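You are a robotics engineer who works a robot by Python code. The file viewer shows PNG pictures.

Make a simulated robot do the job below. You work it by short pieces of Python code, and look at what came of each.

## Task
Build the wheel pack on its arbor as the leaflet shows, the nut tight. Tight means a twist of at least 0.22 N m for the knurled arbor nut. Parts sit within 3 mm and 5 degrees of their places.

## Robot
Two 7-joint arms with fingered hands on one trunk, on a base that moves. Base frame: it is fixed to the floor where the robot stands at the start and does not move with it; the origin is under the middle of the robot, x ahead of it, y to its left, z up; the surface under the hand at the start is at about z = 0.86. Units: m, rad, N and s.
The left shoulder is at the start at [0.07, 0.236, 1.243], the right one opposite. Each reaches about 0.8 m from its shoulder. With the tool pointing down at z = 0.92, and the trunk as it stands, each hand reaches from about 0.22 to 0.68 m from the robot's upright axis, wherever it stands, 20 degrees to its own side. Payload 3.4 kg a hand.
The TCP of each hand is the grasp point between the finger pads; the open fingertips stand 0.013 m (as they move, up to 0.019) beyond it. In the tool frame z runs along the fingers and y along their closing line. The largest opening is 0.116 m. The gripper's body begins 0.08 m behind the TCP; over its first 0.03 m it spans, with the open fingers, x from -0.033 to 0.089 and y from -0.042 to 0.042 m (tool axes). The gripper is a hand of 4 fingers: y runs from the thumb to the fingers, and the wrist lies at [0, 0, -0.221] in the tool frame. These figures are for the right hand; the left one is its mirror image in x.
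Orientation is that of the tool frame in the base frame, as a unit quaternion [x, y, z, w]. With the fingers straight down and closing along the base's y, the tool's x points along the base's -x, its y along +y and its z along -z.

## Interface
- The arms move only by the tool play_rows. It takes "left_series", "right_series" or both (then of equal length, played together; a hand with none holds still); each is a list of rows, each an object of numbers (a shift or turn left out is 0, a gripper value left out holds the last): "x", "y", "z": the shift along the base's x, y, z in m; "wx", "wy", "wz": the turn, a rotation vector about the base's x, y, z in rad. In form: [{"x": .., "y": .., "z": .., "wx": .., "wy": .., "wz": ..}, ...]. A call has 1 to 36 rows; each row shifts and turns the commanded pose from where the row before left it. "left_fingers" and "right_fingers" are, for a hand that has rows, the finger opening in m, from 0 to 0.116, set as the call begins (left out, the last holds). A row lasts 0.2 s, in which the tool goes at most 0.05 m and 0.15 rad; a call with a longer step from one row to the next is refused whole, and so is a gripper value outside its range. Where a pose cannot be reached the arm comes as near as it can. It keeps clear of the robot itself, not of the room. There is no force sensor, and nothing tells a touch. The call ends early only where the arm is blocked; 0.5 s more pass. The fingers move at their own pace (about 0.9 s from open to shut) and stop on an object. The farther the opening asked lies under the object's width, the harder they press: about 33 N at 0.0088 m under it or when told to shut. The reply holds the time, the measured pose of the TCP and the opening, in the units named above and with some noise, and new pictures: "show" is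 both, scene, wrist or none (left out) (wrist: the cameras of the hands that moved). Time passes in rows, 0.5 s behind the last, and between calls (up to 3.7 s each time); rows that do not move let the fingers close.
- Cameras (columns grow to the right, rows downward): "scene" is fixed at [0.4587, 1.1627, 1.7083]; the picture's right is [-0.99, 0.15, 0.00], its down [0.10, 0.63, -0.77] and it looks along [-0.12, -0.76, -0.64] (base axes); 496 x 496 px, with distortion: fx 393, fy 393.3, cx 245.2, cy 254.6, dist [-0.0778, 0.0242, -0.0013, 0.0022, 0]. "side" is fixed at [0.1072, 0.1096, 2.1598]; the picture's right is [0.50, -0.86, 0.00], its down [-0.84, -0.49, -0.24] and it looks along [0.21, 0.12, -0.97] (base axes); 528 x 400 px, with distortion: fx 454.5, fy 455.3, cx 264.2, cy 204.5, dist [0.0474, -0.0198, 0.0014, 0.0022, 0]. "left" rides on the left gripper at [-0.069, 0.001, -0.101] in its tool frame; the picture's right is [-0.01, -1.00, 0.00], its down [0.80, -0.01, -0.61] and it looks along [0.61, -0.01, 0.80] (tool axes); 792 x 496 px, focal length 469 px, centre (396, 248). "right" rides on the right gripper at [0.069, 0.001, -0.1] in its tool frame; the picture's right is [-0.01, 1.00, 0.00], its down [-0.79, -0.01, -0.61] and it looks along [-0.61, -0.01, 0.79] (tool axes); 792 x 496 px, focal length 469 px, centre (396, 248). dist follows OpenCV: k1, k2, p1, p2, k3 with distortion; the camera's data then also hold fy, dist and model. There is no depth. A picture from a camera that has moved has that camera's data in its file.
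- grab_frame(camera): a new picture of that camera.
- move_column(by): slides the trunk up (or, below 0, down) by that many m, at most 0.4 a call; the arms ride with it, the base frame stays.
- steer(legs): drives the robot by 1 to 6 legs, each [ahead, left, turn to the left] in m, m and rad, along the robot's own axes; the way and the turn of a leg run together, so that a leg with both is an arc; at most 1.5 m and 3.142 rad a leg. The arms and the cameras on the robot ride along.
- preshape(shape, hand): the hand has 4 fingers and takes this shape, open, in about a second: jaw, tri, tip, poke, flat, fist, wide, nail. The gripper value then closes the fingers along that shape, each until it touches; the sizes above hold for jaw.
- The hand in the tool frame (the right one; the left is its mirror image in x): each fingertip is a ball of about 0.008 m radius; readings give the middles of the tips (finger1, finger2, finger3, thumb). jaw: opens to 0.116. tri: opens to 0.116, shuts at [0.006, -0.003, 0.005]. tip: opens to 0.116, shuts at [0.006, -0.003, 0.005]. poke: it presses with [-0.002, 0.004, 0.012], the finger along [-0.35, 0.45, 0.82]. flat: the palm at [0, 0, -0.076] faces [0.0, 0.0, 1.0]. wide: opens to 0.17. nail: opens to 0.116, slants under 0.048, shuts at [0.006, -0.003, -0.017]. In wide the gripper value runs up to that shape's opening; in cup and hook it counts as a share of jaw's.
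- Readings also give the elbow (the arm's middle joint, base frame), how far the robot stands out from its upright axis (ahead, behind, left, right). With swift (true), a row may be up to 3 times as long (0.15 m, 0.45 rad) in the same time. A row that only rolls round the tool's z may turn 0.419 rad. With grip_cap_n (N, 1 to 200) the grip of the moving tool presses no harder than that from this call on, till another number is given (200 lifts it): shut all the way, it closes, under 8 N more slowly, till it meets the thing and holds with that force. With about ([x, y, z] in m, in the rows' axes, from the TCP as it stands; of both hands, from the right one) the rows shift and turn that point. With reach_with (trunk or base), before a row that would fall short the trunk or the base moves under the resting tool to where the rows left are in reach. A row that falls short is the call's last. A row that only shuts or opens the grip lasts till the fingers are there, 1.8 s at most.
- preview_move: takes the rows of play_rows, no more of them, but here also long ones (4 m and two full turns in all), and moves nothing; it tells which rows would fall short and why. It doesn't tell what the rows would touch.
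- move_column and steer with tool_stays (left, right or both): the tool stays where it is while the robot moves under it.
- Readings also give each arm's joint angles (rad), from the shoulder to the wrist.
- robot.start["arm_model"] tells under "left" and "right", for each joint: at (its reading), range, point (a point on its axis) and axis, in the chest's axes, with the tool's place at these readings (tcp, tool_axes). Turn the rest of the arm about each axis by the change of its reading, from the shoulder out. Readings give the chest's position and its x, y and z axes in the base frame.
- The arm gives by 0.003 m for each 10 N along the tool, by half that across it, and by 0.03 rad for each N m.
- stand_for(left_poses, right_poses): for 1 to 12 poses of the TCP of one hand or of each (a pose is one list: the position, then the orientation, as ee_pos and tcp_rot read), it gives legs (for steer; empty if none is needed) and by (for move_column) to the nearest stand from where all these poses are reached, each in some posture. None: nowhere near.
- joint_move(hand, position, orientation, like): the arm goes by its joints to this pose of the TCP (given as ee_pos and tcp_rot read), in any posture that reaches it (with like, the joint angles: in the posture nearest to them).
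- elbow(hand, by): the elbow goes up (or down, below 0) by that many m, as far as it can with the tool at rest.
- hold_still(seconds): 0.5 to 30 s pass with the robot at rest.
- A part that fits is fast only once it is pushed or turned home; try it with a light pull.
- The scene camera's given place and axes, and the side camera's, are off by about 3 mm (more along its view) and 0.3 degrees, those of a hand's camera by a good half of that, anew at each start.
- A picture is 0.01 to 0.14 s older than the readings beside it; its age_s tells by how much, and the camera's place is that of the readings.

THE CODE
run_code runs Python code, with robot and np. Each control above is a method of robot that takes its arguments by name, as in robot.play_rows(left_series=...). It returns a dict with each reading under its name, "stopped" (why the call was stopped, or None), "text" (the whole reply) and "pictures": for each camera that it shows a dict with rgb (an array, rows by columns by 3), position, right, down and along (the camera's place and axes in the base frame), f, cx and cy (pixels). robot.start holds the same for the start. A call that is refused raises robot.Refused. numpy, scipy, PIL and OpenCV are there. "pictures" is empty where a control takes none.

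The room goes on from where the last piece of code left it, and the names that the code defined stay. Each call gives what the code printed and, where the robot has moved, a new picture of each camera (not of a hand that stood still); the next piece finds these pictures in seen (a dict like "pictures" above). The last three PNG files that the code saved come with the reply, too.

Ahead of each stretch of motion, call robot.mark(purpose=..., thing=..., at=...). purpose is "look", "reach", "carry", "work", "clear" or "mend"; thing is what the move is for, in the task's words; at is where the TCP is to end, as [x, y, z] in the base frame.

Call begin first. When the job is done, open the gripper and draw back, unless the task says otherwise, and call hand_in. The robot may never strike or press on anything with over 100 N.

Request:
begin()

```text
The code runs in /workdir/runs/start0.
t: 0.0
left_ee_pos: [0.3419, 0.466, 1.2478]
left_tcp_rot: [0.0, 1.0, 0.0, -0.001]
left_grip_width: 0.1159
left_shape: jaw
left_fingertips: [[-0.0194, 0.0666, 0.005], [0.0189, 0.0662, 0.005], [0.0188, -0.0665, 0.0047], [-0.0187, -0.066, 0.0045]]
left_joint angles: [0.367, 1.986, 0.04, 1.728, -1.096, 1.906, -1.401]
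left_elbow: [0.0573, 0.486, 1.3549]
right_ee_pos: [0.4803, 0.0315, 1.2041]
right_tcp_rot: [0.0, 1.0, -0.001, 0.0]
right_grip_width: 0.1159
right_shape: jaw
right_fingertips: [[0.0192, 0.0664, 0.0049], [-0.0186, 0.0659, 0.0049], [-0.019, -0.0652, 0.0055], [0.0186, -0.066, 0.0047]]
right_joint angles: [1.73, -0.003, -1.154, 1.122, 1.534, -2.012, -0.421]
right_elbow: [0.3372, -0.2092, 1.2959]
trunk travel left (down, up): [-0.75, 0.19]
robot x, y, heading: [0.0019, 0.0004, -0.002]
stands out: [0.526, 0.263, 0.554, 0.296]
chest position: [0.0026, 0.0021, 1.2445]
chest axes: [[1.0, 0.0, -0.0023], [0.0, 1.0, -0.0018], [0.0023, 0.0018, 1.0]]
at 0 s; pictures: scene, right, left, side
```

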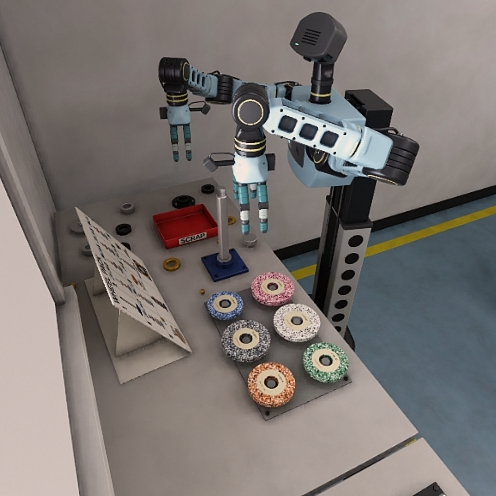

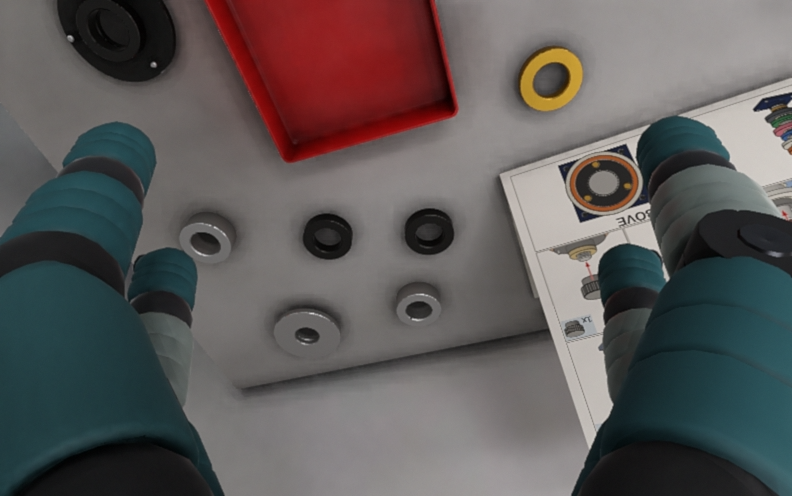

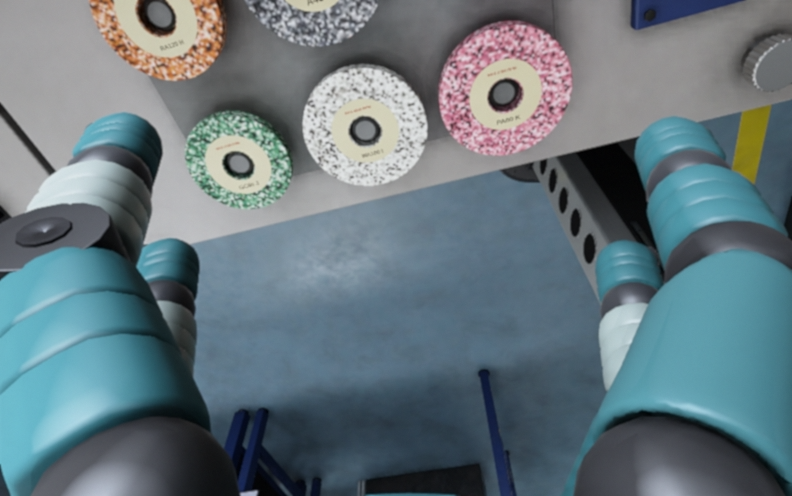

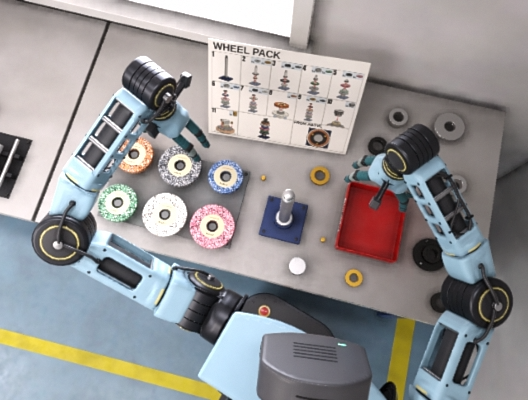

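```python
from PIL import Image
import cv2, json
print(robot.start.keys())
P=robot.start['pictures']
for k,v in P.items():
    print(k,{a:(b if a!='rgb' else b.shape) for a,b in v.items()})
    Image.fromarray(v['rgb']).save(f'start_{k}.png')
print(json.dumps(robot.start['arm_model'],indent=0)[:3000])
def crop(img,box,s,name):
    x0,y0,x1,y1=box
    c=cv2.resize(img[y0:y1,x0:x1],None,fx=s,fy=s,interpolation=cv2.INTER_CUBIC)
    Image.fromarray(c).save(name)
crop(P['side']['rgb'],(195,30,385,165),6,'a.png')
crop(P['side']['rgb'],(80,90,500,330),3,'b.png')
crop(P['scene']['rgb'],(50,170,370,430),4,'c.png')
print(dir(robot))
```

```text
dict_keys(['stopped', 'text', 't', 'left_ee_pos', 'left_tcp_rot', 'left_grip_width', 'left_shape', 'left_fingertips', 'left_joint angles', 'left_elbow', 'right_ee_pos', 'right_tcp_rot', 'right_grip_width', 'right_shape', 'right_fingertips', 'right_joint angles', 'right_elbow', 'trunk travel left (down, up)', 'robot x, y, heading', 'stands out', 'chest position', 'chest axes', 'pictures', 'arm_model'])
scene {'position': array([0.4587, 1.1627, 1.7083]), 'right': array([-0.9883,  0.1528,  0.    ]), 'down': array([ 0.0975,  0.6311, -0.7695]), 'along': array([-0.1175, -0.7605, -0.6386]), 'f': 393.0, 'cx': 245.2, 'cy': 254.6, 'fy': 393.3, 'dist': array([-0.0778,  0.0242, -0.0013,  0.0022,  0.    ]), 'model': 'radial', 'age_s': 0.125, 'rgb': (496, 496, 3)}
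right {'position': array([0.4104, 0.033 , 1.3044]), 'right': array([ 9.8e-03,  1.0e+00, -5.0e-04]), 'down': array([ 0.7947, -0.0074,  0.6069]), 'along': array([ 0.6068, -0.0063, -0.7947]), 'f': 468.8, 'cx': 396.0, 'cy': 248.0, 'age_s': 0.104, 'rgb': (496, 792, 3)}
left {'position': array([0.4127, 0.4655, 1.3472]), 'right': array([ 0.0091, -1.    ,  0.0028]), 'down': array([-0.7944, -0.0055,  0.6073]), 'along': array([-0.6073, -0.0077, -0.7944]), 'f': 468.8, 'cx': 396.0, 'cy': 248.0, 'age_s': 0.115, 'rgb': (496, 792, 3)}
side {'position': array([0.1072, 0.1096, 2.1598]), 'right': array([ 0.5034, -0.864 ,  0.    ]), 'down': array([-0.8389, -0.4888, -0.2396]), 'along': array([ 0.207 ,  0.1206, -0.9709]), 'f': 454.5, 'cx': 264.2, 'cy': 204.5, 'fy': 455.3, 'dist': array([ 0.0474, -0.0198,  0.0014,  0.0022,  0.    ]), 'model': 'radial', 'age_s': 0.108, 'rgb': (400, 528, 3)}
{
"left": {
"at": [
0.36722,
1.98549,
0.04102,
1.72718,
-1.09589,
1.90625,
-1.40202
],
"range": [
[
-1.15192,
2.96706
],
[
-0.40143,
2.56563
],
[
-2.56563,
2.56563
],
[
0.03491,
2.51327
],
[
-2.86234,
2.86234
],
[
-2.00713,
2.00713
],
[
-3.00197,
3.00197
]
],
"point": [
[
0.0671,
0.167,
0.0005
],
[
0.0671,
0.2339,
0.0007
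],
[
0.0552,
0.3089,
0.0316
],
[
0.0536,
0.4835,
0.1152
],
[
0.1439,
0.4938,
0.1599
],
[
0.3358,
0.4609,
0.2285
],
[
0.336,
0.4611,
0.1735
]
],
"axis": [
[
0.0,
-1.0,
-0.0018
],
[
0.9325,
-0.0006,
0.3612
],
[
0.1456,
-0.9145,
-0.3774
],
[
0.3685,
0.4041,
-0.8372
],
[
-0.9296,
0.1594,
-0.3322
],
[
0.1678,
0.9858,
0.0035
],
[
-0.0037,
-0.003,
1.0
]
],
"slides": [
false,
false,
false,
false,
false,
false,
false
],
"tcp": [
0.3366,
0.4616,
0.0071
],
"tool_axes": [
[
-1.0,
-0.0002,
-0.0037
],
[
-0.0002,
1.0,
0.003
],
[
0.0037,
0.003,
-1.0
]
]
},
"right": {
"at": [
1.7298,
-0.00332,
-1.15436,
1.12155,
1.53449,
-2.01184,
-0.42028
],
"range": [
[
-1.15192,
2.96706
],
[
-0.40143,
2.56563
],
[
-2.56563,
2.56563
],
[
0.03491,
2.51327
],
[
-2.86234,
2.86234
],
[
-2.00713,
2.00713
],
[
-3.00197,
3.00197
]
],
"point": [
[
0.0671,
-0.1714,
-0.0001
],
[
0.0671,
-0.2383,
-0.0002
],
[
0.1481,
-0.2381,
0.013
],
[
0.3351,
-0.2113,
0.0552
],
[
0.3971,
-0.1425,
0.0962
],
[
0.473,
0.0276,
0.185
],
[
0.4732,
0.0278,
0.13
]
],
"axis": [
[
0.0,
-1.0,
-0.0018
],
[
0.1606,
0.0018,
-0.987
],
[
0.987,
0.003,
0.1606
],
[
-0.1456,
-0.4062,
0.9021
],
[
0.3674,
0.8244,
0.4305
],
[
0.9127,
-0.4086,
0.0036
],
[
0.0049,
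0.0022,
-1.0
]
],
"slides": [
false,
false,
false,
false,
false,
false,
false
],
"tcp": [
0.474,
0.0281,
-0.0364
],
"tool_axes": [
[
-1.0,
0.0007,
-0.0049
],
[
0.0007,
1.0,
0.0022
],
[
0.0049,
0.0022,
-1.0
]
]
}
}
['Refused', '__class__', '__delattr__', '__dict__', '__dir__', '__doc__', '__eq__', '__firstlineno__', '__format__', '__ge__', '__getattr__', '__getattribute__', '__getstate__', '__gt__', '__hash__', '__init__', '__init_subclass__', '__le__', '__lt__', '__module__', '__ne__', '__new__', '__reduce__', '__reduce_ex__', '__repr__', '__setattr__', '__sizeof__', '__static_attributes__', '__str__', '__subclasshook__', '__weakref__', '_answer', '_n', 'start']
at 0 s; pictures: a.png, b.png, c.png
```

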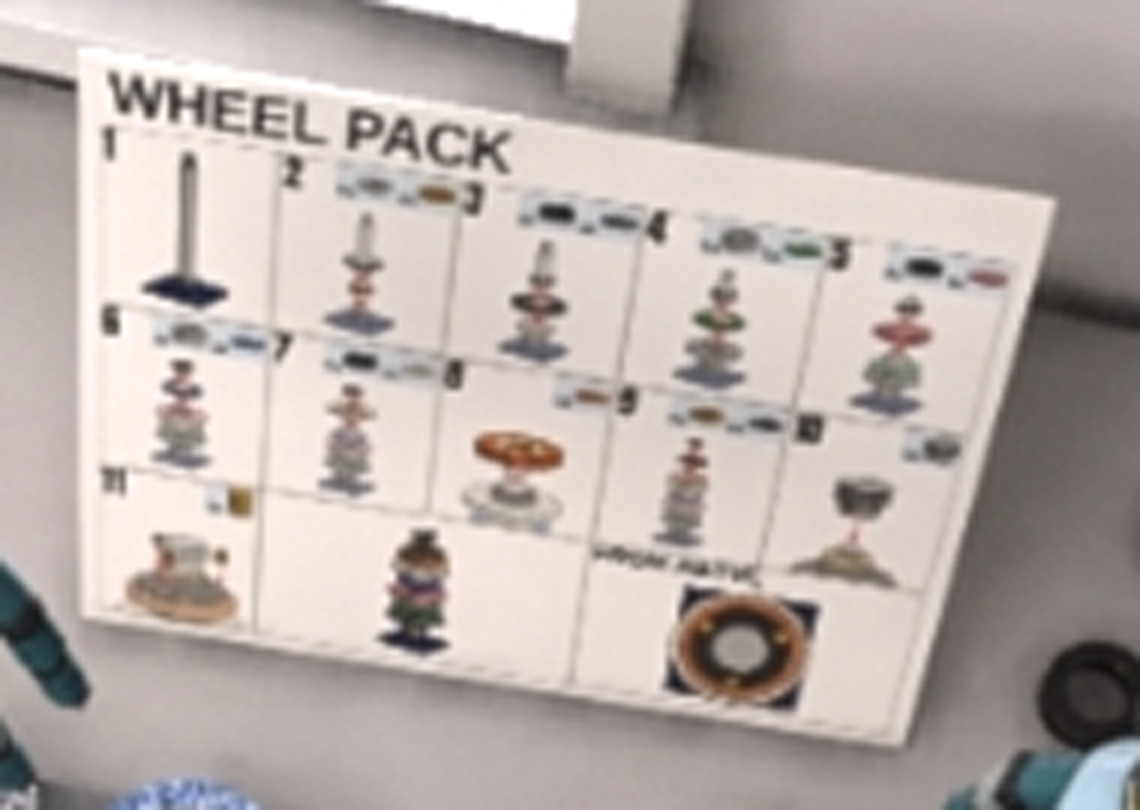

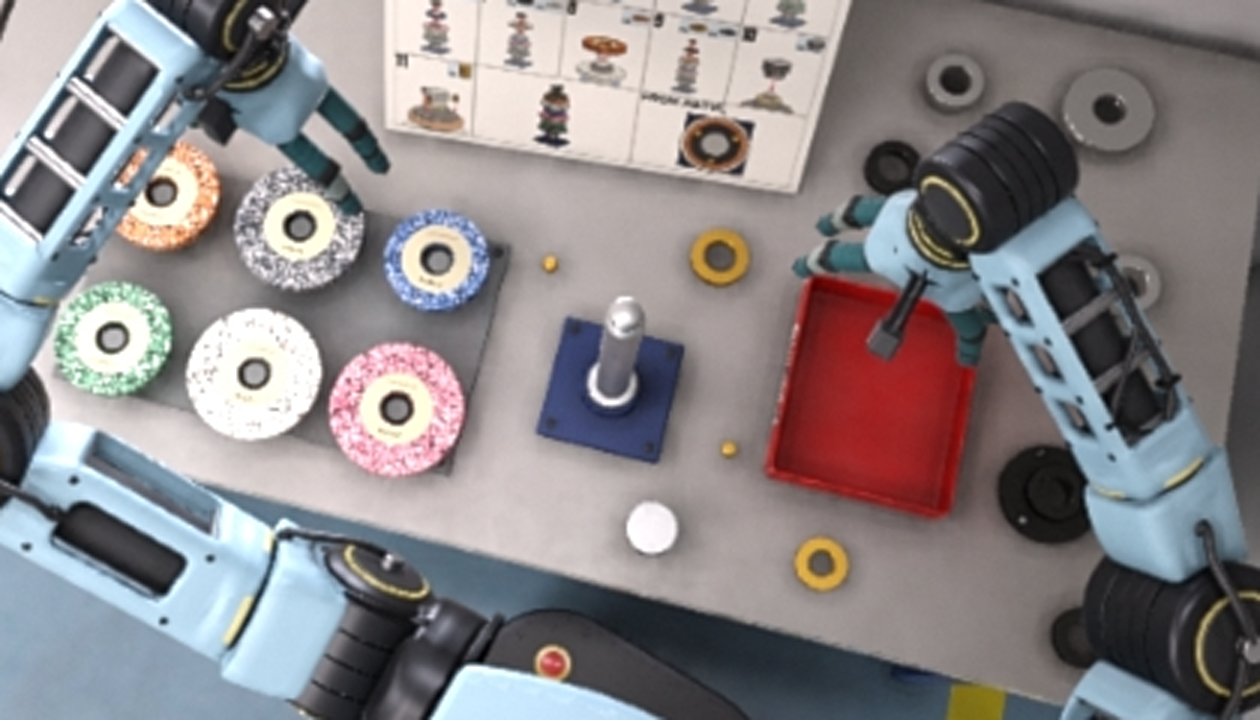

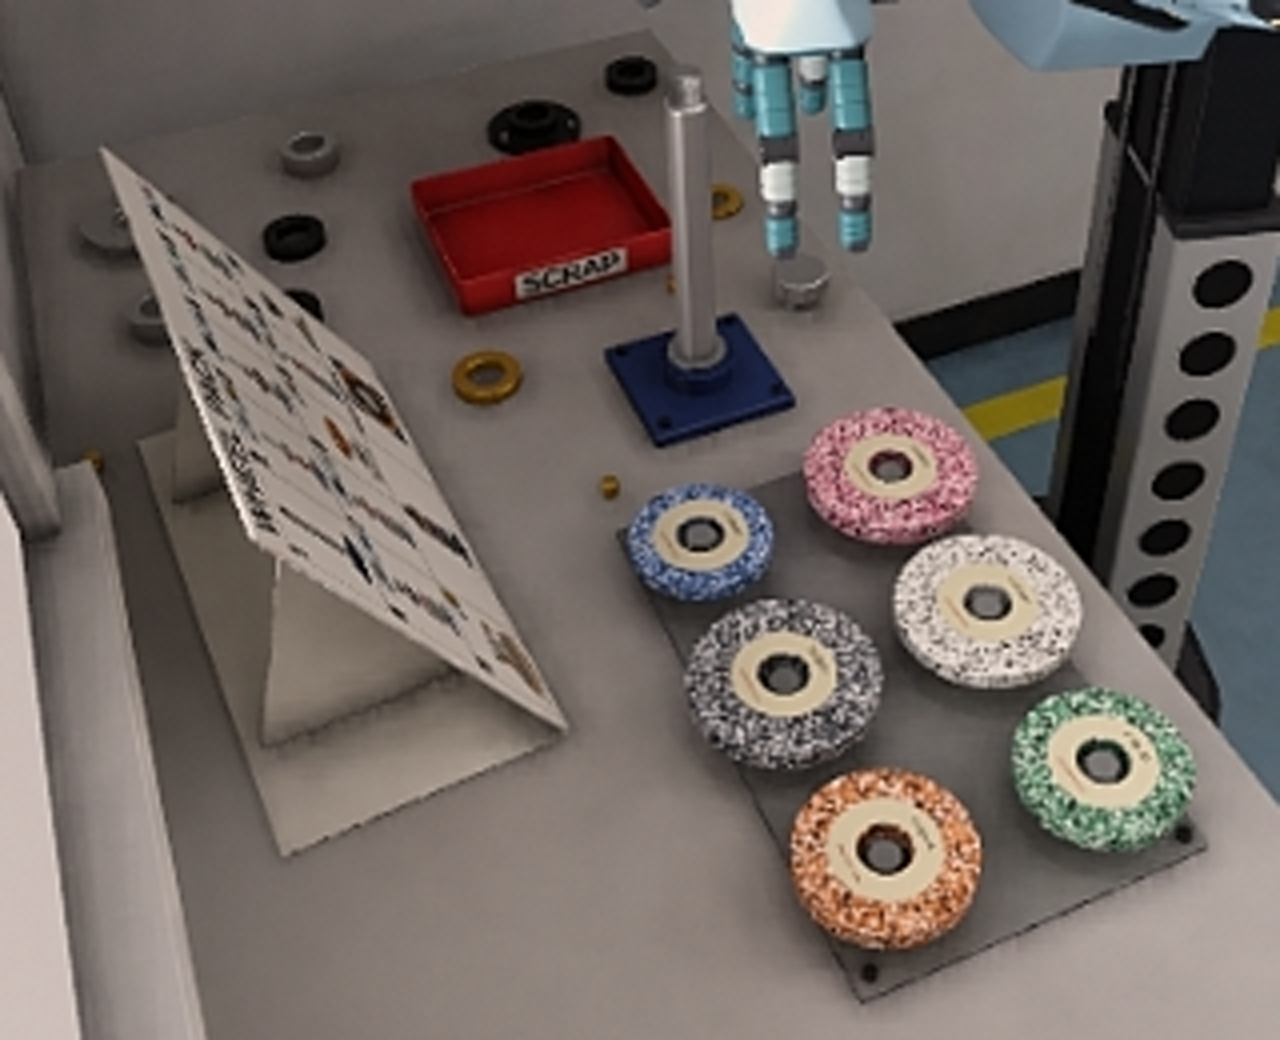

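```python
from scipy.spatial.transform import Rotation as Rot
np.set_printoptions(precision=4,suppress=True,linewidth=160)
def Kof(c):
    return np.array([[c['f'],0,c['cx']],[0,c.get('fy',c['f']),c['cy']],[0,0,1.]]), np.array(c.get('dist',np.zeros(5)),float)
def Rof(c):
    R=np.array([c['right'],c['down'],c['along']],float)
    u,s,vt=np.linalg.svd(R); return u@vt
def ray(c,uv):
    K,d=Kof(c)
    n=cv2.undistortPoints(np.array(uv,float).reshape(-1,1,2),K,d).reshape(-1,2)
    v=np.c_[n,np.ones(len(n))]@Rof(c)
    v/=np.linalg.norm(v,axis=1)[:,None]
    return v
def onz(c,uv,z):
    v=ray(c,uv); p=np.array(c['position'])
    r=p+v*((z-p[2])/v[:,2])[:,None]
    return r[0] if np.ndim(uv)==1 else r
def proj(c,X):
    K,d=Kof(c); Xa=np.array(X,float).reshape(-1,3)
    q=(Xa-np.array(c['position']))@Rof(c).T
    uv,_=cv2.projectPoints(q,np.zeros(3),np.zeros(3),K,d)
    uv=uv.reshape(-1,2)
    return uv[0] if np.ndim(X)==1 else uv
def tri(obs):
    A=np.zeros((3,3));b=np.zeros(3)
    for c,uv in obs:
        v=ray(c,uv)[0];M=np.eye(3)-np.outer(v,v);A+=M;b+=M@np.array(c['position'])
    X=np.linalg.solve(A,b)
    return X,[np.round(proj(c,X)-uv,1) for c,uv in obs]
def avg(cam,n=8):
    fs=[robot.grab_frame(camera=cam)['pictures'][cam] for _ in range(n)]
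    c=dict(fs[-1]); c['rgb']=np.mean([f['rgb'].astype(float) for f in fs],0).round().astype(np.uint8)
    for k in ['position','right','down','along']: c[k]=np.mean([f[k] for f in fs],0)
    return c
r=robot.grab_frame(camera='side'); print(r.keys(), r['text'])
S0={k:avg(k,8) for k in ['scene','side','left','right']}
for k in S0: print(k,S0[k]['position'],S0[k]['along'])
def crop(img,box,s,name,grid=0,gam=1):
    if isinstance(img,dict): img=img['rgb']
    x0,y0,x1,y1=[int(v) for v in box]
    x0=max(x0,0);y0=max(y0,0)
    c=cv2.resize(img[y0:y1,x0:x1],None,fx=s,fy=s,interpolation=cv2.INTER_CUBIC)
    if gam!=1: c=(255*(c/255.)**gam).astype(np.uint8)
    c=np.ascontiguousarray(c)
    if grid:
        for x in range((x0//grid+1)*grid,x1,grid):
            X=int((x-x0+.5)*s); cv2.line(c,(X,0),(X,8),(255,255,0),1); cv2.putText(c,str(x),(X+2,20),0,0.4,(255,255,0),1)
        for y in range((y0//grid+1)*grid,y1,grid):
            Y=int((y-y0+.5)*s); cv2.line(c,(0,Y),(8,Y),(255,255,0),1); cv2.putText(c,str(y),(10,Y+4),0,0.4,(255,255,0),1)
    if name: Image.fromarray(c).save(name)
    return c
crop(S0['side'],(195,30,385,165),7,'a.png')
crop(S0['right'],(490,60,792,460),3,'b.png')
crop(S0['right'],(30,0,600,380),2.2,'c.png',gam=0.6)
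```

```text
dict_keys(['stopped', 'text', 'taken', 'pictures']) taken
scene [0.4587 1.1627 1.7083] [-0.1175 -0.7605 -0.6386]
side [0.1072 0.1096 2.1598] [ 0.207   0.1206 -0.9709]
left [0.4127 0.4655 1.3472] [-0.6073 -0.0077 -0.7944]
right [0.4104 0.033  1.3044] [ 0.6068 -0.0063 -0.7947]
at 0 s; pictures: a.png, b.png, c.png
```

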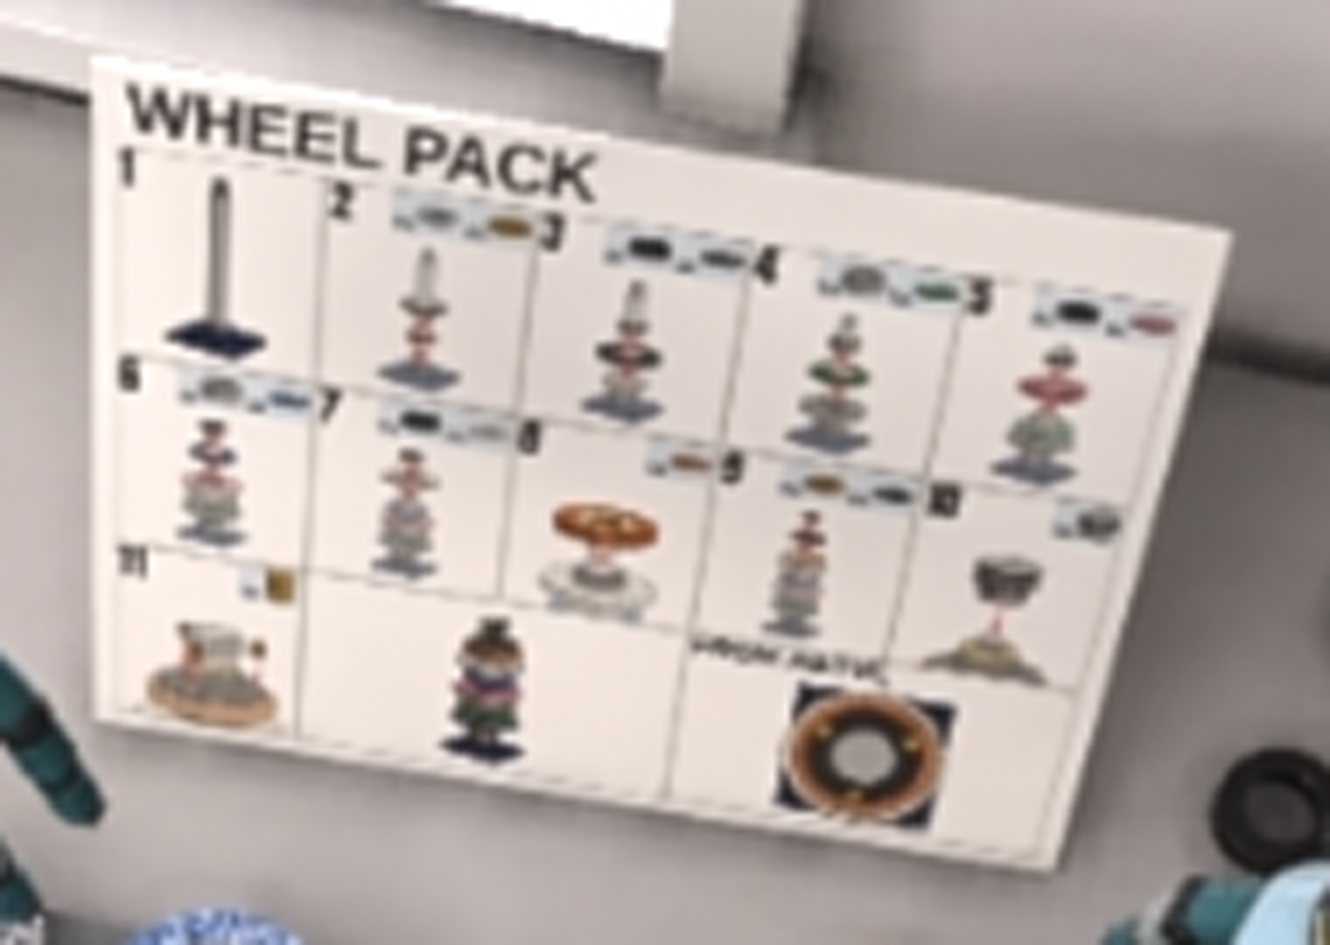

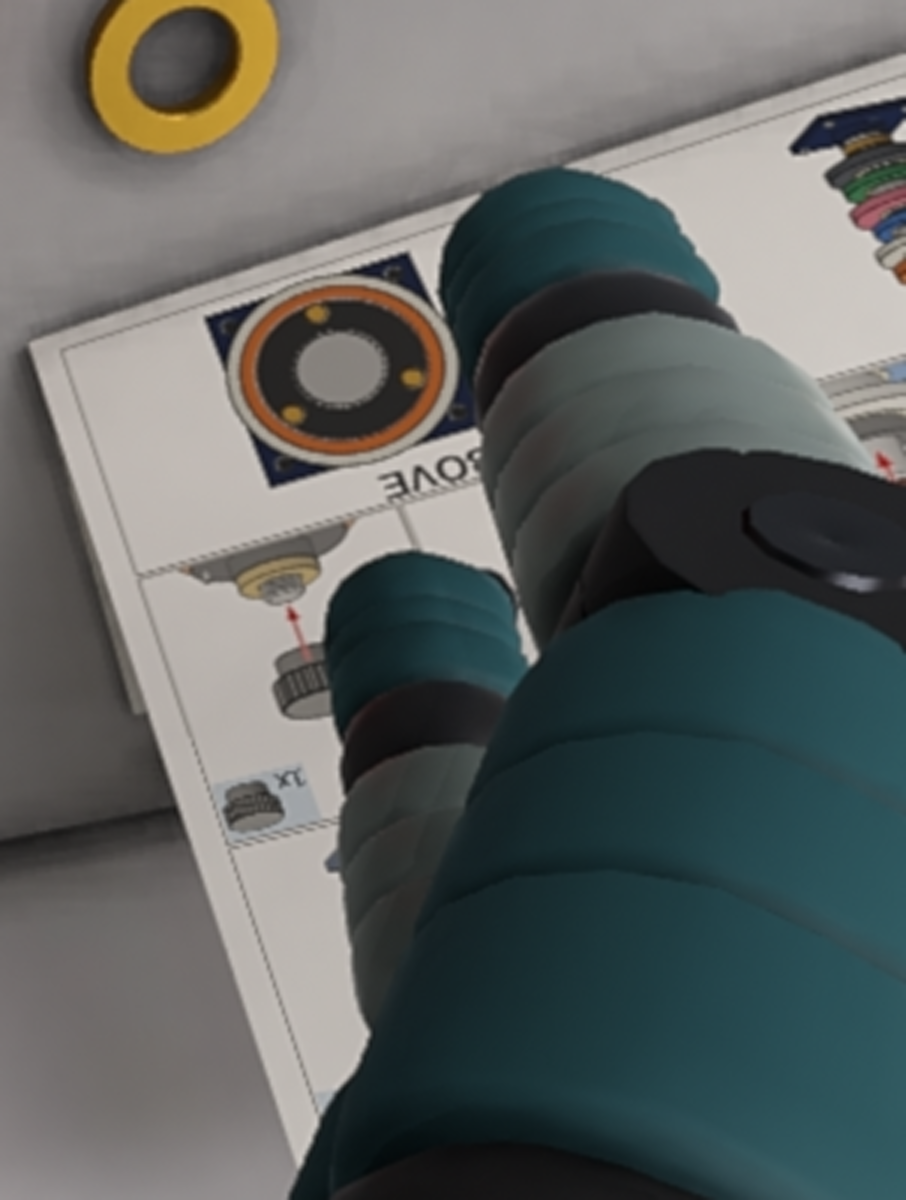

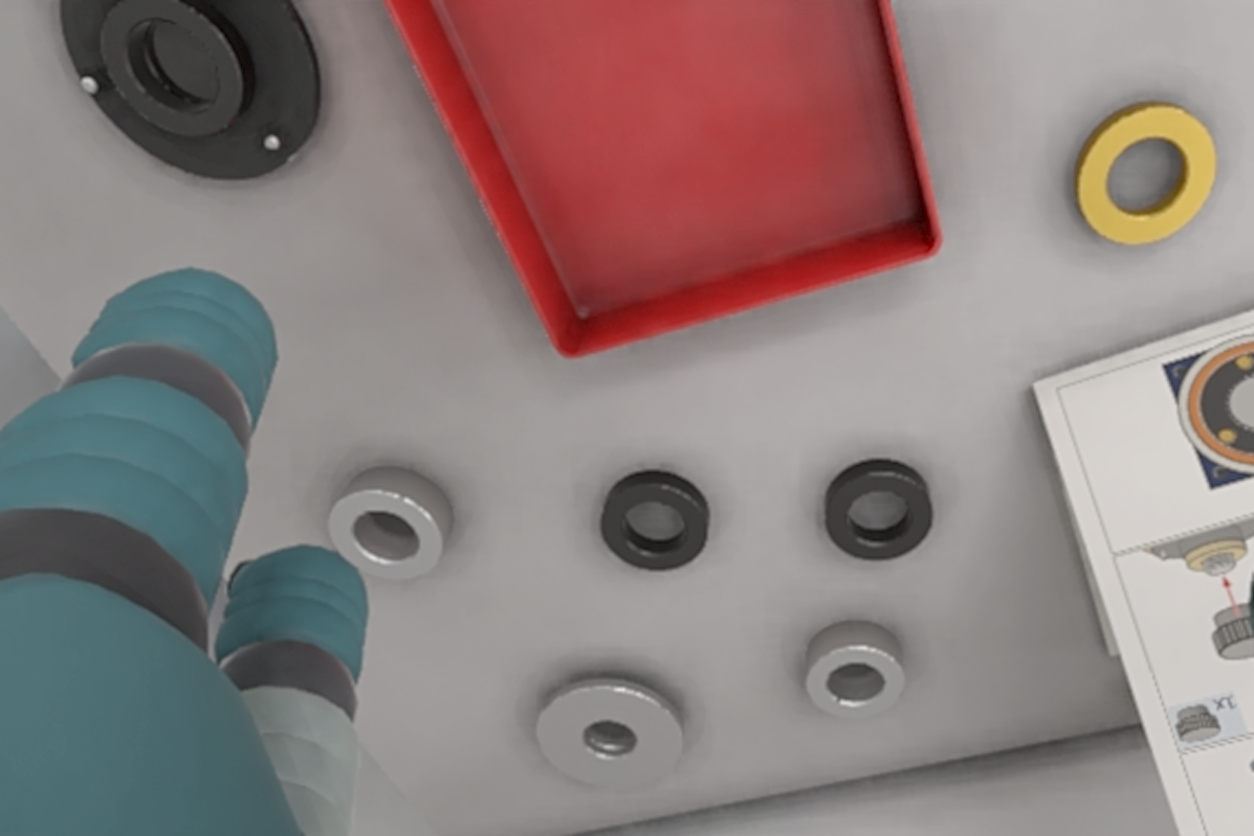

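```python
crop(S0['scene'],(50,170,280,320),6,'a.png',grid=10,gam=0.75)
crop(S0['side'],(240,90,490,325),5,'b.png',grid=10,gam=0.75)
crop(S0['side'],(85,120,280,260),7,'c.png',grid=10)
```

```text
at 0 s; pictures: a.png, b.png, c.png
```

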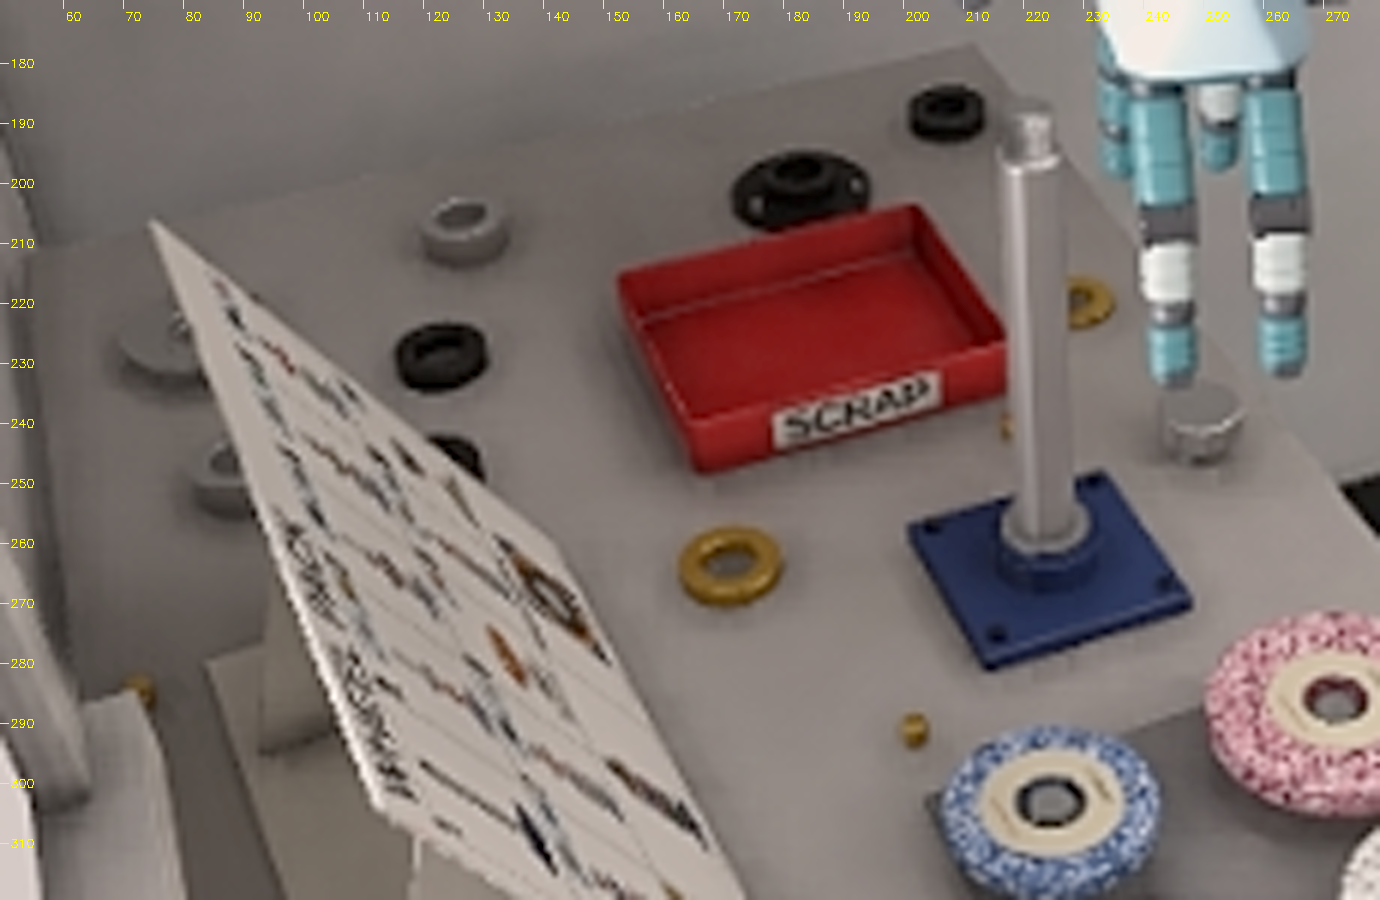

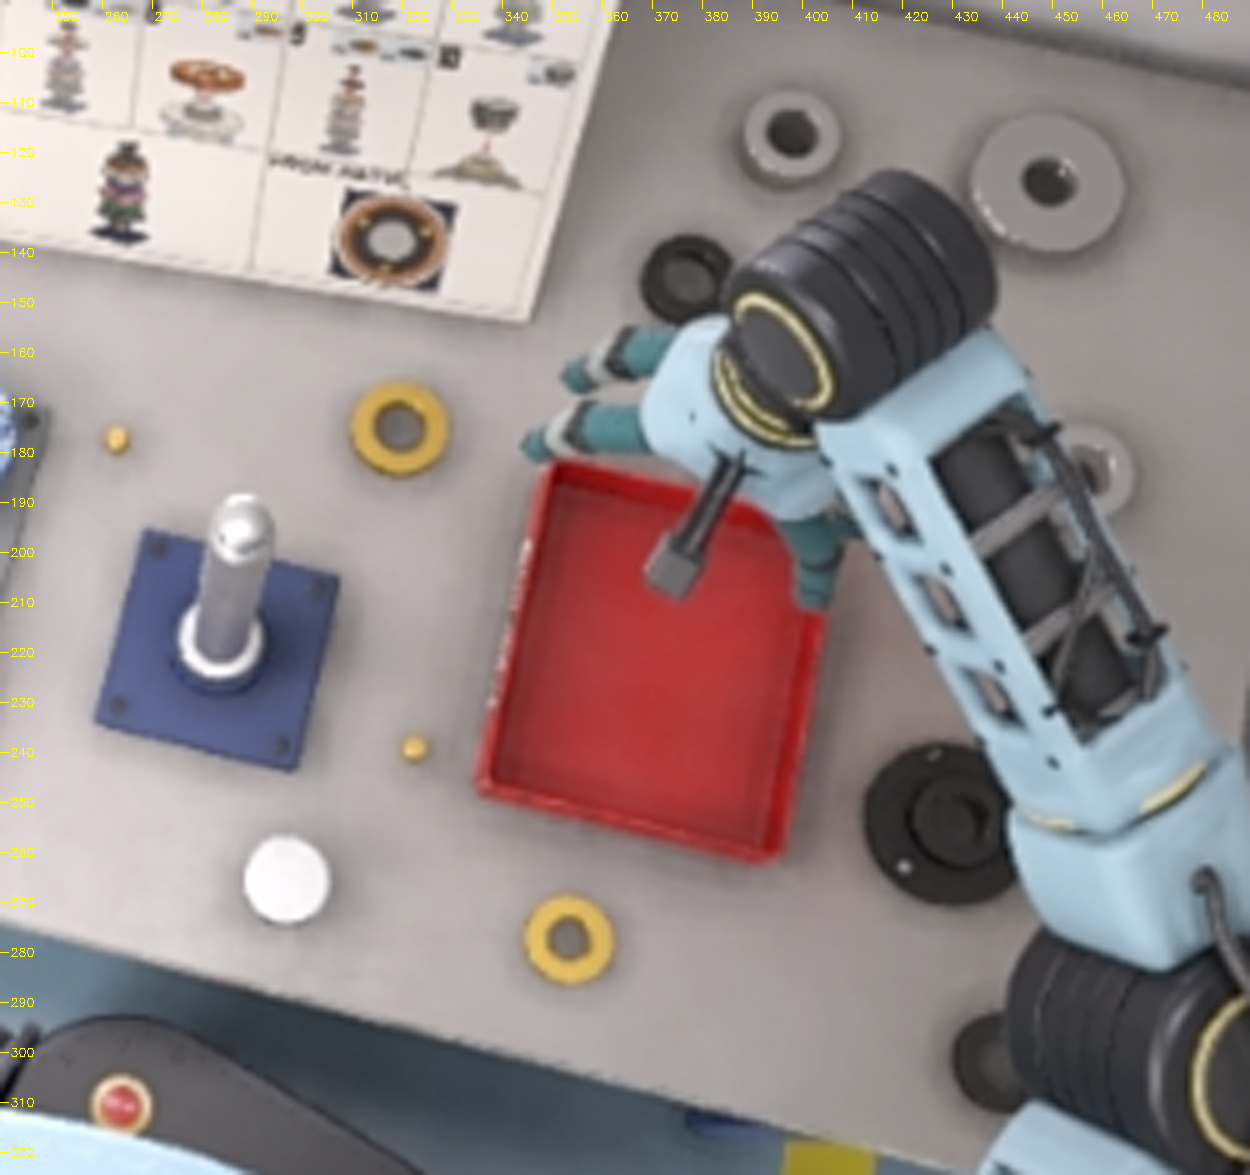

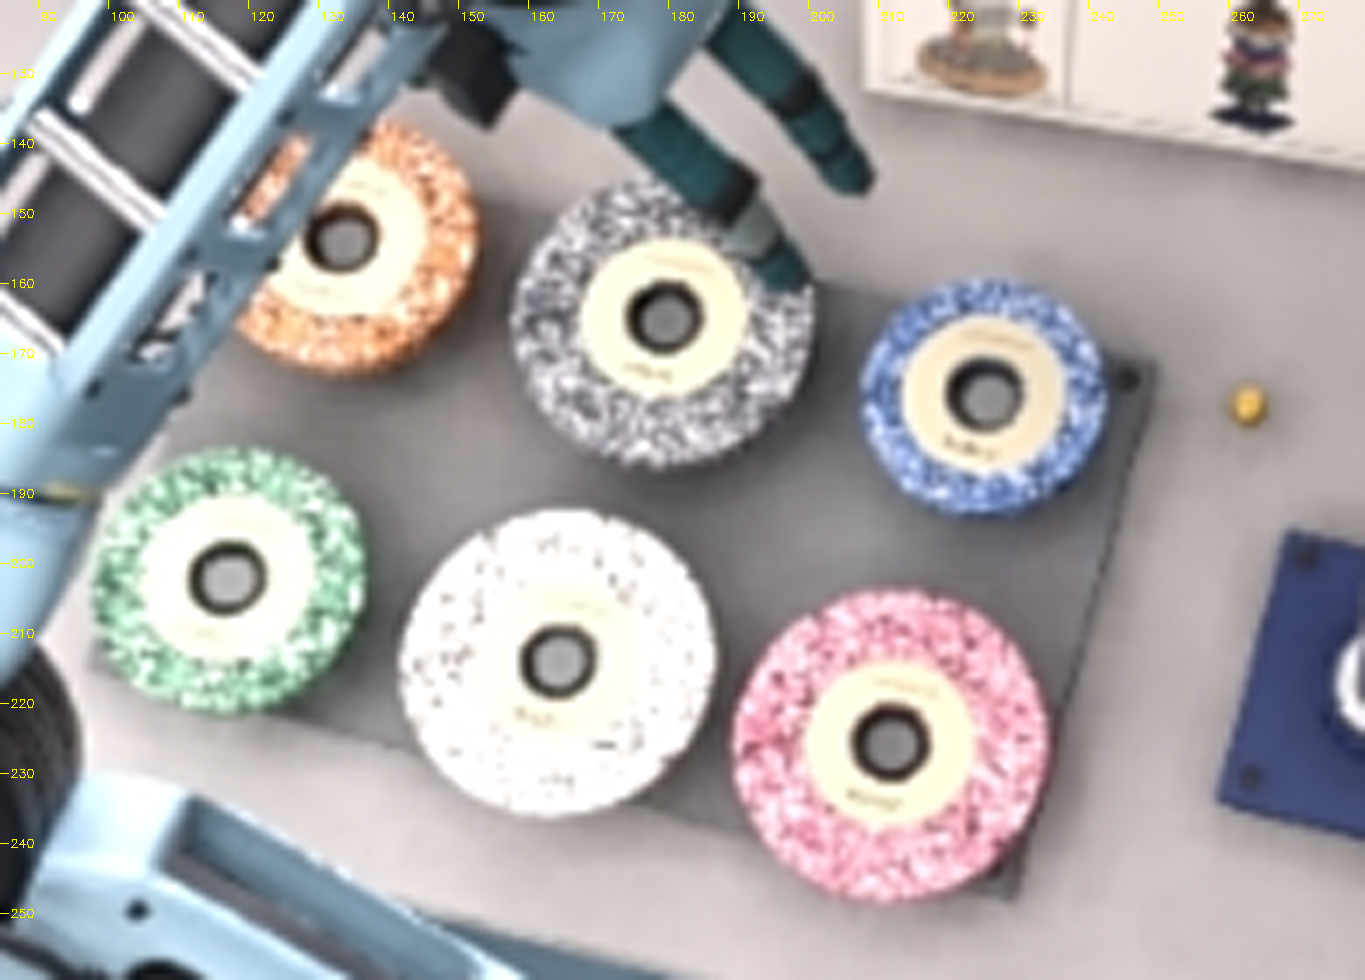

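```python
sc,sd,L0,R0=S0['scene'],S0['side'],S0['left'],S0['right']
def cp(x0,y0,s): return lambda X,Y:(x0+(X+.5)/s-.5,y0+(Y+.5)/s-.5)
a=cp(50,170,6); b=cp(240,90,5); c=cp(85,120,7); rr=cp(30,0,2.2); sc4=cp(50,170,4)
T={
'plate1':[(sc,a(907,523)),(sd,b(340,576))],
'plate2':[(sc,a(988,664)),(sd,b(145,529))],
'plate3':[(sc,a(1192,598)),(sd,b(95,719))],
'plate4':[(sc,a(1103,472)),(sd,b(296,770))],
'arbortop':[(sc,a(1029,113)),(sd,b(244,517))],
'brassA':[(sc,a(730,560)),(sd,b(399,428)),(R0,rr(1147,174))],
'brassB':[(sc,a(1075,298)),(sd,b(570,939))],
'w1':[(sc,a(914,724)),(sd,b(117,437))],
'nut':[(sc,a(1203,410)),(sd,b(287,879)),(L0,(779,62))],
'flangeB':[(sc,a(798,168)),(sd,b(950,819)),(R0,rr(170,61))],
'silver1':[(sc,a(463,217)),(sd,b(1086,473)),(R0,rr(386,534))],
'silver2':[(sd,b(792,133)),(R0,rr(855,682))],
'black1':[(sc,a(440,347)),(R0,rr(654,526))],
'black2':[(sd,b(689,277)),(R0,rr(877,516))],
'black3':[(sc,a(946,105)),(sd,b(1002,1062))],
'flangeS':[(sd,b(1049,181)),(R0,rr(609,738))],
'pink':[(sc,sc4(889,466)),(sd,c(891,742)),(L0,(506,95))],
'white':[(sc,sc4(988,601)),(sd,c(558,661)),(L0,(365,131))],
'green':[(sc,sc4(1104,760)),(sd,c(227,578)),(L0,(238,165))],
'orange':[(sc,sc4(885,848)),(sd,c(342,238)),(L0,(156,14))],
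'grey':[(sc,sc4(784,675)),(sd,c(665,317))],
'blue':[(sc,sc4(701,534)),(sd,c(986,395))],
'leafTR':[(sc,a(151,219)),(sd,(370.6,62.6))],
'leafTL':[(sc,sc4(255,542)),(sd,(207.6,37.8))],
'leafBL':[(sc,sc4(568,729)),(sd,(208.0,132.6))],
'leafBR':[(sc,a(556,546)),(sd,b(528,322)),(R0,(500,174.5))],
'trayA':[(sc,a(690,422)),(sd,b(547,461)),(R0,rr(941,245))],
'trayB':[(sc,a(618,273)),(R0,rr(568,358))],
'trayC':[(sc,a(918,205)),(sd,b(779,862))],
}
X={}
for k,o in T.items():
    X[k],e=tri(o); print(k,X[k],e)
print('w3',onz(sc,a(139,690),0.865))
print('w2',onz(sd,b(415,747),0.868))
print('edge',onz(sd,[b(0,920),b(930,1172)],0.86), 'back',onz(sd,[b(800,10),b(1249,90)],0.86))
print('corner',onz(sc,[a(972,43),a(30,255),a(65,600)],0.86))
```

```text
plate1 [0.4484 0.159  0.8734] [array([1.2, 0.3]), array([ 0.9, -1. ])]
plate2 [0.4156 0.2721 0.8683] [array([0.9, 0.2]), array([ 0.6, -0.7])]
plate3 [0.3032 0.2399 0.8704] [array([0.9, 0.2]), array([ 0.8, -0.8])]
plate4 [0.3359 0.1258 0.8696] [array([0.9, 0.2]), array([ 0.8, -0.8])]
arbortop [0.3764 0.2003 1.1488] [array([0.7, 0.2]), array([ 0.6, -0.7])]
brassA [0.5467 0.1727 0.8711] [array([1. , 0.3]), array([ 1. , -1.4]), array([ 0.3, -2.1])]
brassB [ 0.3304 -0.0531  0.8667] [array([0.8, 0.2]), array([ 0.7, -0.8])]
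w1 [0.4559 0.3142 0.8718] [array([1.1, 0.2]), array([ 0.8, -0.9])]
nut [0.2788 0.0988 0.8855] [array([-0.5,  0.5]), array([ 1.5, -1.1]), array([-4.4,  7.2])]
flangeB [ 0.4961 -0.2038  0.8865] [array([1. , 0.1]), array([ 1.9, -1.4]), array([ 2.4, -2.8])]
silver1 [ 0.7168 -0.1824  0.8852] [array([ 0.4, -0.1]), array([ 0.7, -1.5]), array([-0.3, -2.9])]
silver2 [0.8081 0.057  0.9045] [array([0.5, 0.1]), array([ 1.2, -0.3])]
black1 [ 0.7231 -0.0483  0.877 ] [array([0., 0.]), array([-0. ,  0.1])]
black2 [0.7004 0.0669 0.899 ] [array([1., 0.]), array([ 2.4, -1.2])]
black3 [ 0.3908 -0.2849  0.8775] [array([1.2, 0.3]), array([ 1.2, -1.4])]
flangeS [ 0.8585 -0.0854  0.8985] [array([-0.1, -0.1]), array([-0.2, -0. ])]
pink [0.2537 0.3594 0.9021] [array([0.6, 0.4]), array([ 1.9, -1. ]), array([-2.5,  4. ])]
white [0.2141 0.4948 0.8987] [array([0.5, 0.8]), array([ 1.8, -0.9]), array([-0.8,  4.1])]
green [0.1752 0.6304 0.8984] [array([0.8, 0.9]), array([ 1.7, -0.9]), array([0.1, 3.4])]
orange [0.3209 0.6714 0.902 ] [array([0.7, 0.9]), array([ 1.7, -1.3]), array([0.9, 5.7])]
grey [0.3573 0.5372 0.9032] [array([1.4, 0.2]), array([ 0.9, -0.9])]
blue [0.3958 0.405  0.9015] [array([1.2, 0.2]), array([ 0.8, -0.9])]
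leafTR [0.7842 0.1919 1.126 ] [array([1.2, 0.5]), array([ 0.7, -1.2])]
leafTL [0.6385 0.5861 1.1235] [array([1.4, 0.4]), array([ 0.6, -1. ])]
leafBL [0.497  0.5313 0.8656] [array([2. , 0.4]), array([ 1.1, -1.3])]
leafBR [0.6449 0.139  0.8667] [array([ 0.3, -0.1]), array([ 0.6, -1.3]), array([-0.1, -3.2])]
trayA [0.5636 0.0868 0.9017] [array([1.2, 0.4]), array([ 1.8, -1.7]), array([ 1.6, -2.9])]
trayB [ 0.6126 -0.0708  0.9046] [array([-0.2, -0.1]), array([ 0.1, -0.7])]
trayC [ 0.4213 -0.129   0.8965] [array([0.9, 0.2]), array([ 0.8, -0.9])]
w3 [0.8592 0.2215 0.865 ]
w2 [0.3791 0.0742 0.868 ]
edge [[ 0.1752  0.23    0.86  ]
 [ 0.3161 -0.2798  0.86  ]] back [[ 0.909   0.0893  0.86  ]
 [ 0.9959 -0.1707  0.86  ]]
corner [[ 0.3679 -0.407   0.86  ]
 [ 1.0124 -0.2241  0.86  ]
 [ 0.9159  0.1364  0.86  ]]
at 0 s; pictures: none, as the robot has not moved
```

```python
crop(sd,(130,240,528,400),3.4,'a.png',grid=20,gam=0.6)
crop(sc,(260,80,496,496),2.6,'b.png',grid=20,gam=0.6)
crop(sc,(50,255,110,320),14,'c.png',grid=10,gam=0.7)
for z in [0,0.15,0.3,0.45]:
    print(z,onz(sd,[(265,310),(262,293),(385,314),(243,300),(328,328)],z))
```

```text
0 [[ 0.1369  0.1229  0.    ]
 [ 0.1961  0.1735  0.    ]
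 [ 0.4004 -0.3603  0.    ]
 [ 0.1243  0.2337  0.    ]
 [ 0.2136 -0.1649  0.    ]]
0.15 [[ 0.1349  0.122   0.15  ]
 [ 0.19    0.169   0.15  ]
 [ 0.3801 -0.3277  0.15  ]
 [ 0.1231  0.2251  0.15  ]
 [ 0.2062 -0.1459  0.15  ]]
0.3 [[ 0.1328  0.1211  0.3   ]
 [ 0.1838  0.1646  0.3   ]
 [ 0.3597 -0.2951  0.3   ]
 [ 0.1219  0.2165  0.3   ]
 [ 0.1988 -0.1268  0.3   ]]
0.45 [[ 0.1307  0.1201  0.45  ]
 [ 0.1776  0.1602  0.45  ]
 [ 0.3393 -0.2624  0.45  ]
 [ 0.1207  0.2078  0.45  ]
 [ 0.1914 -0.1077  0.45  ]]
at 0 s; pictures: a.png, b.png, c.png
```

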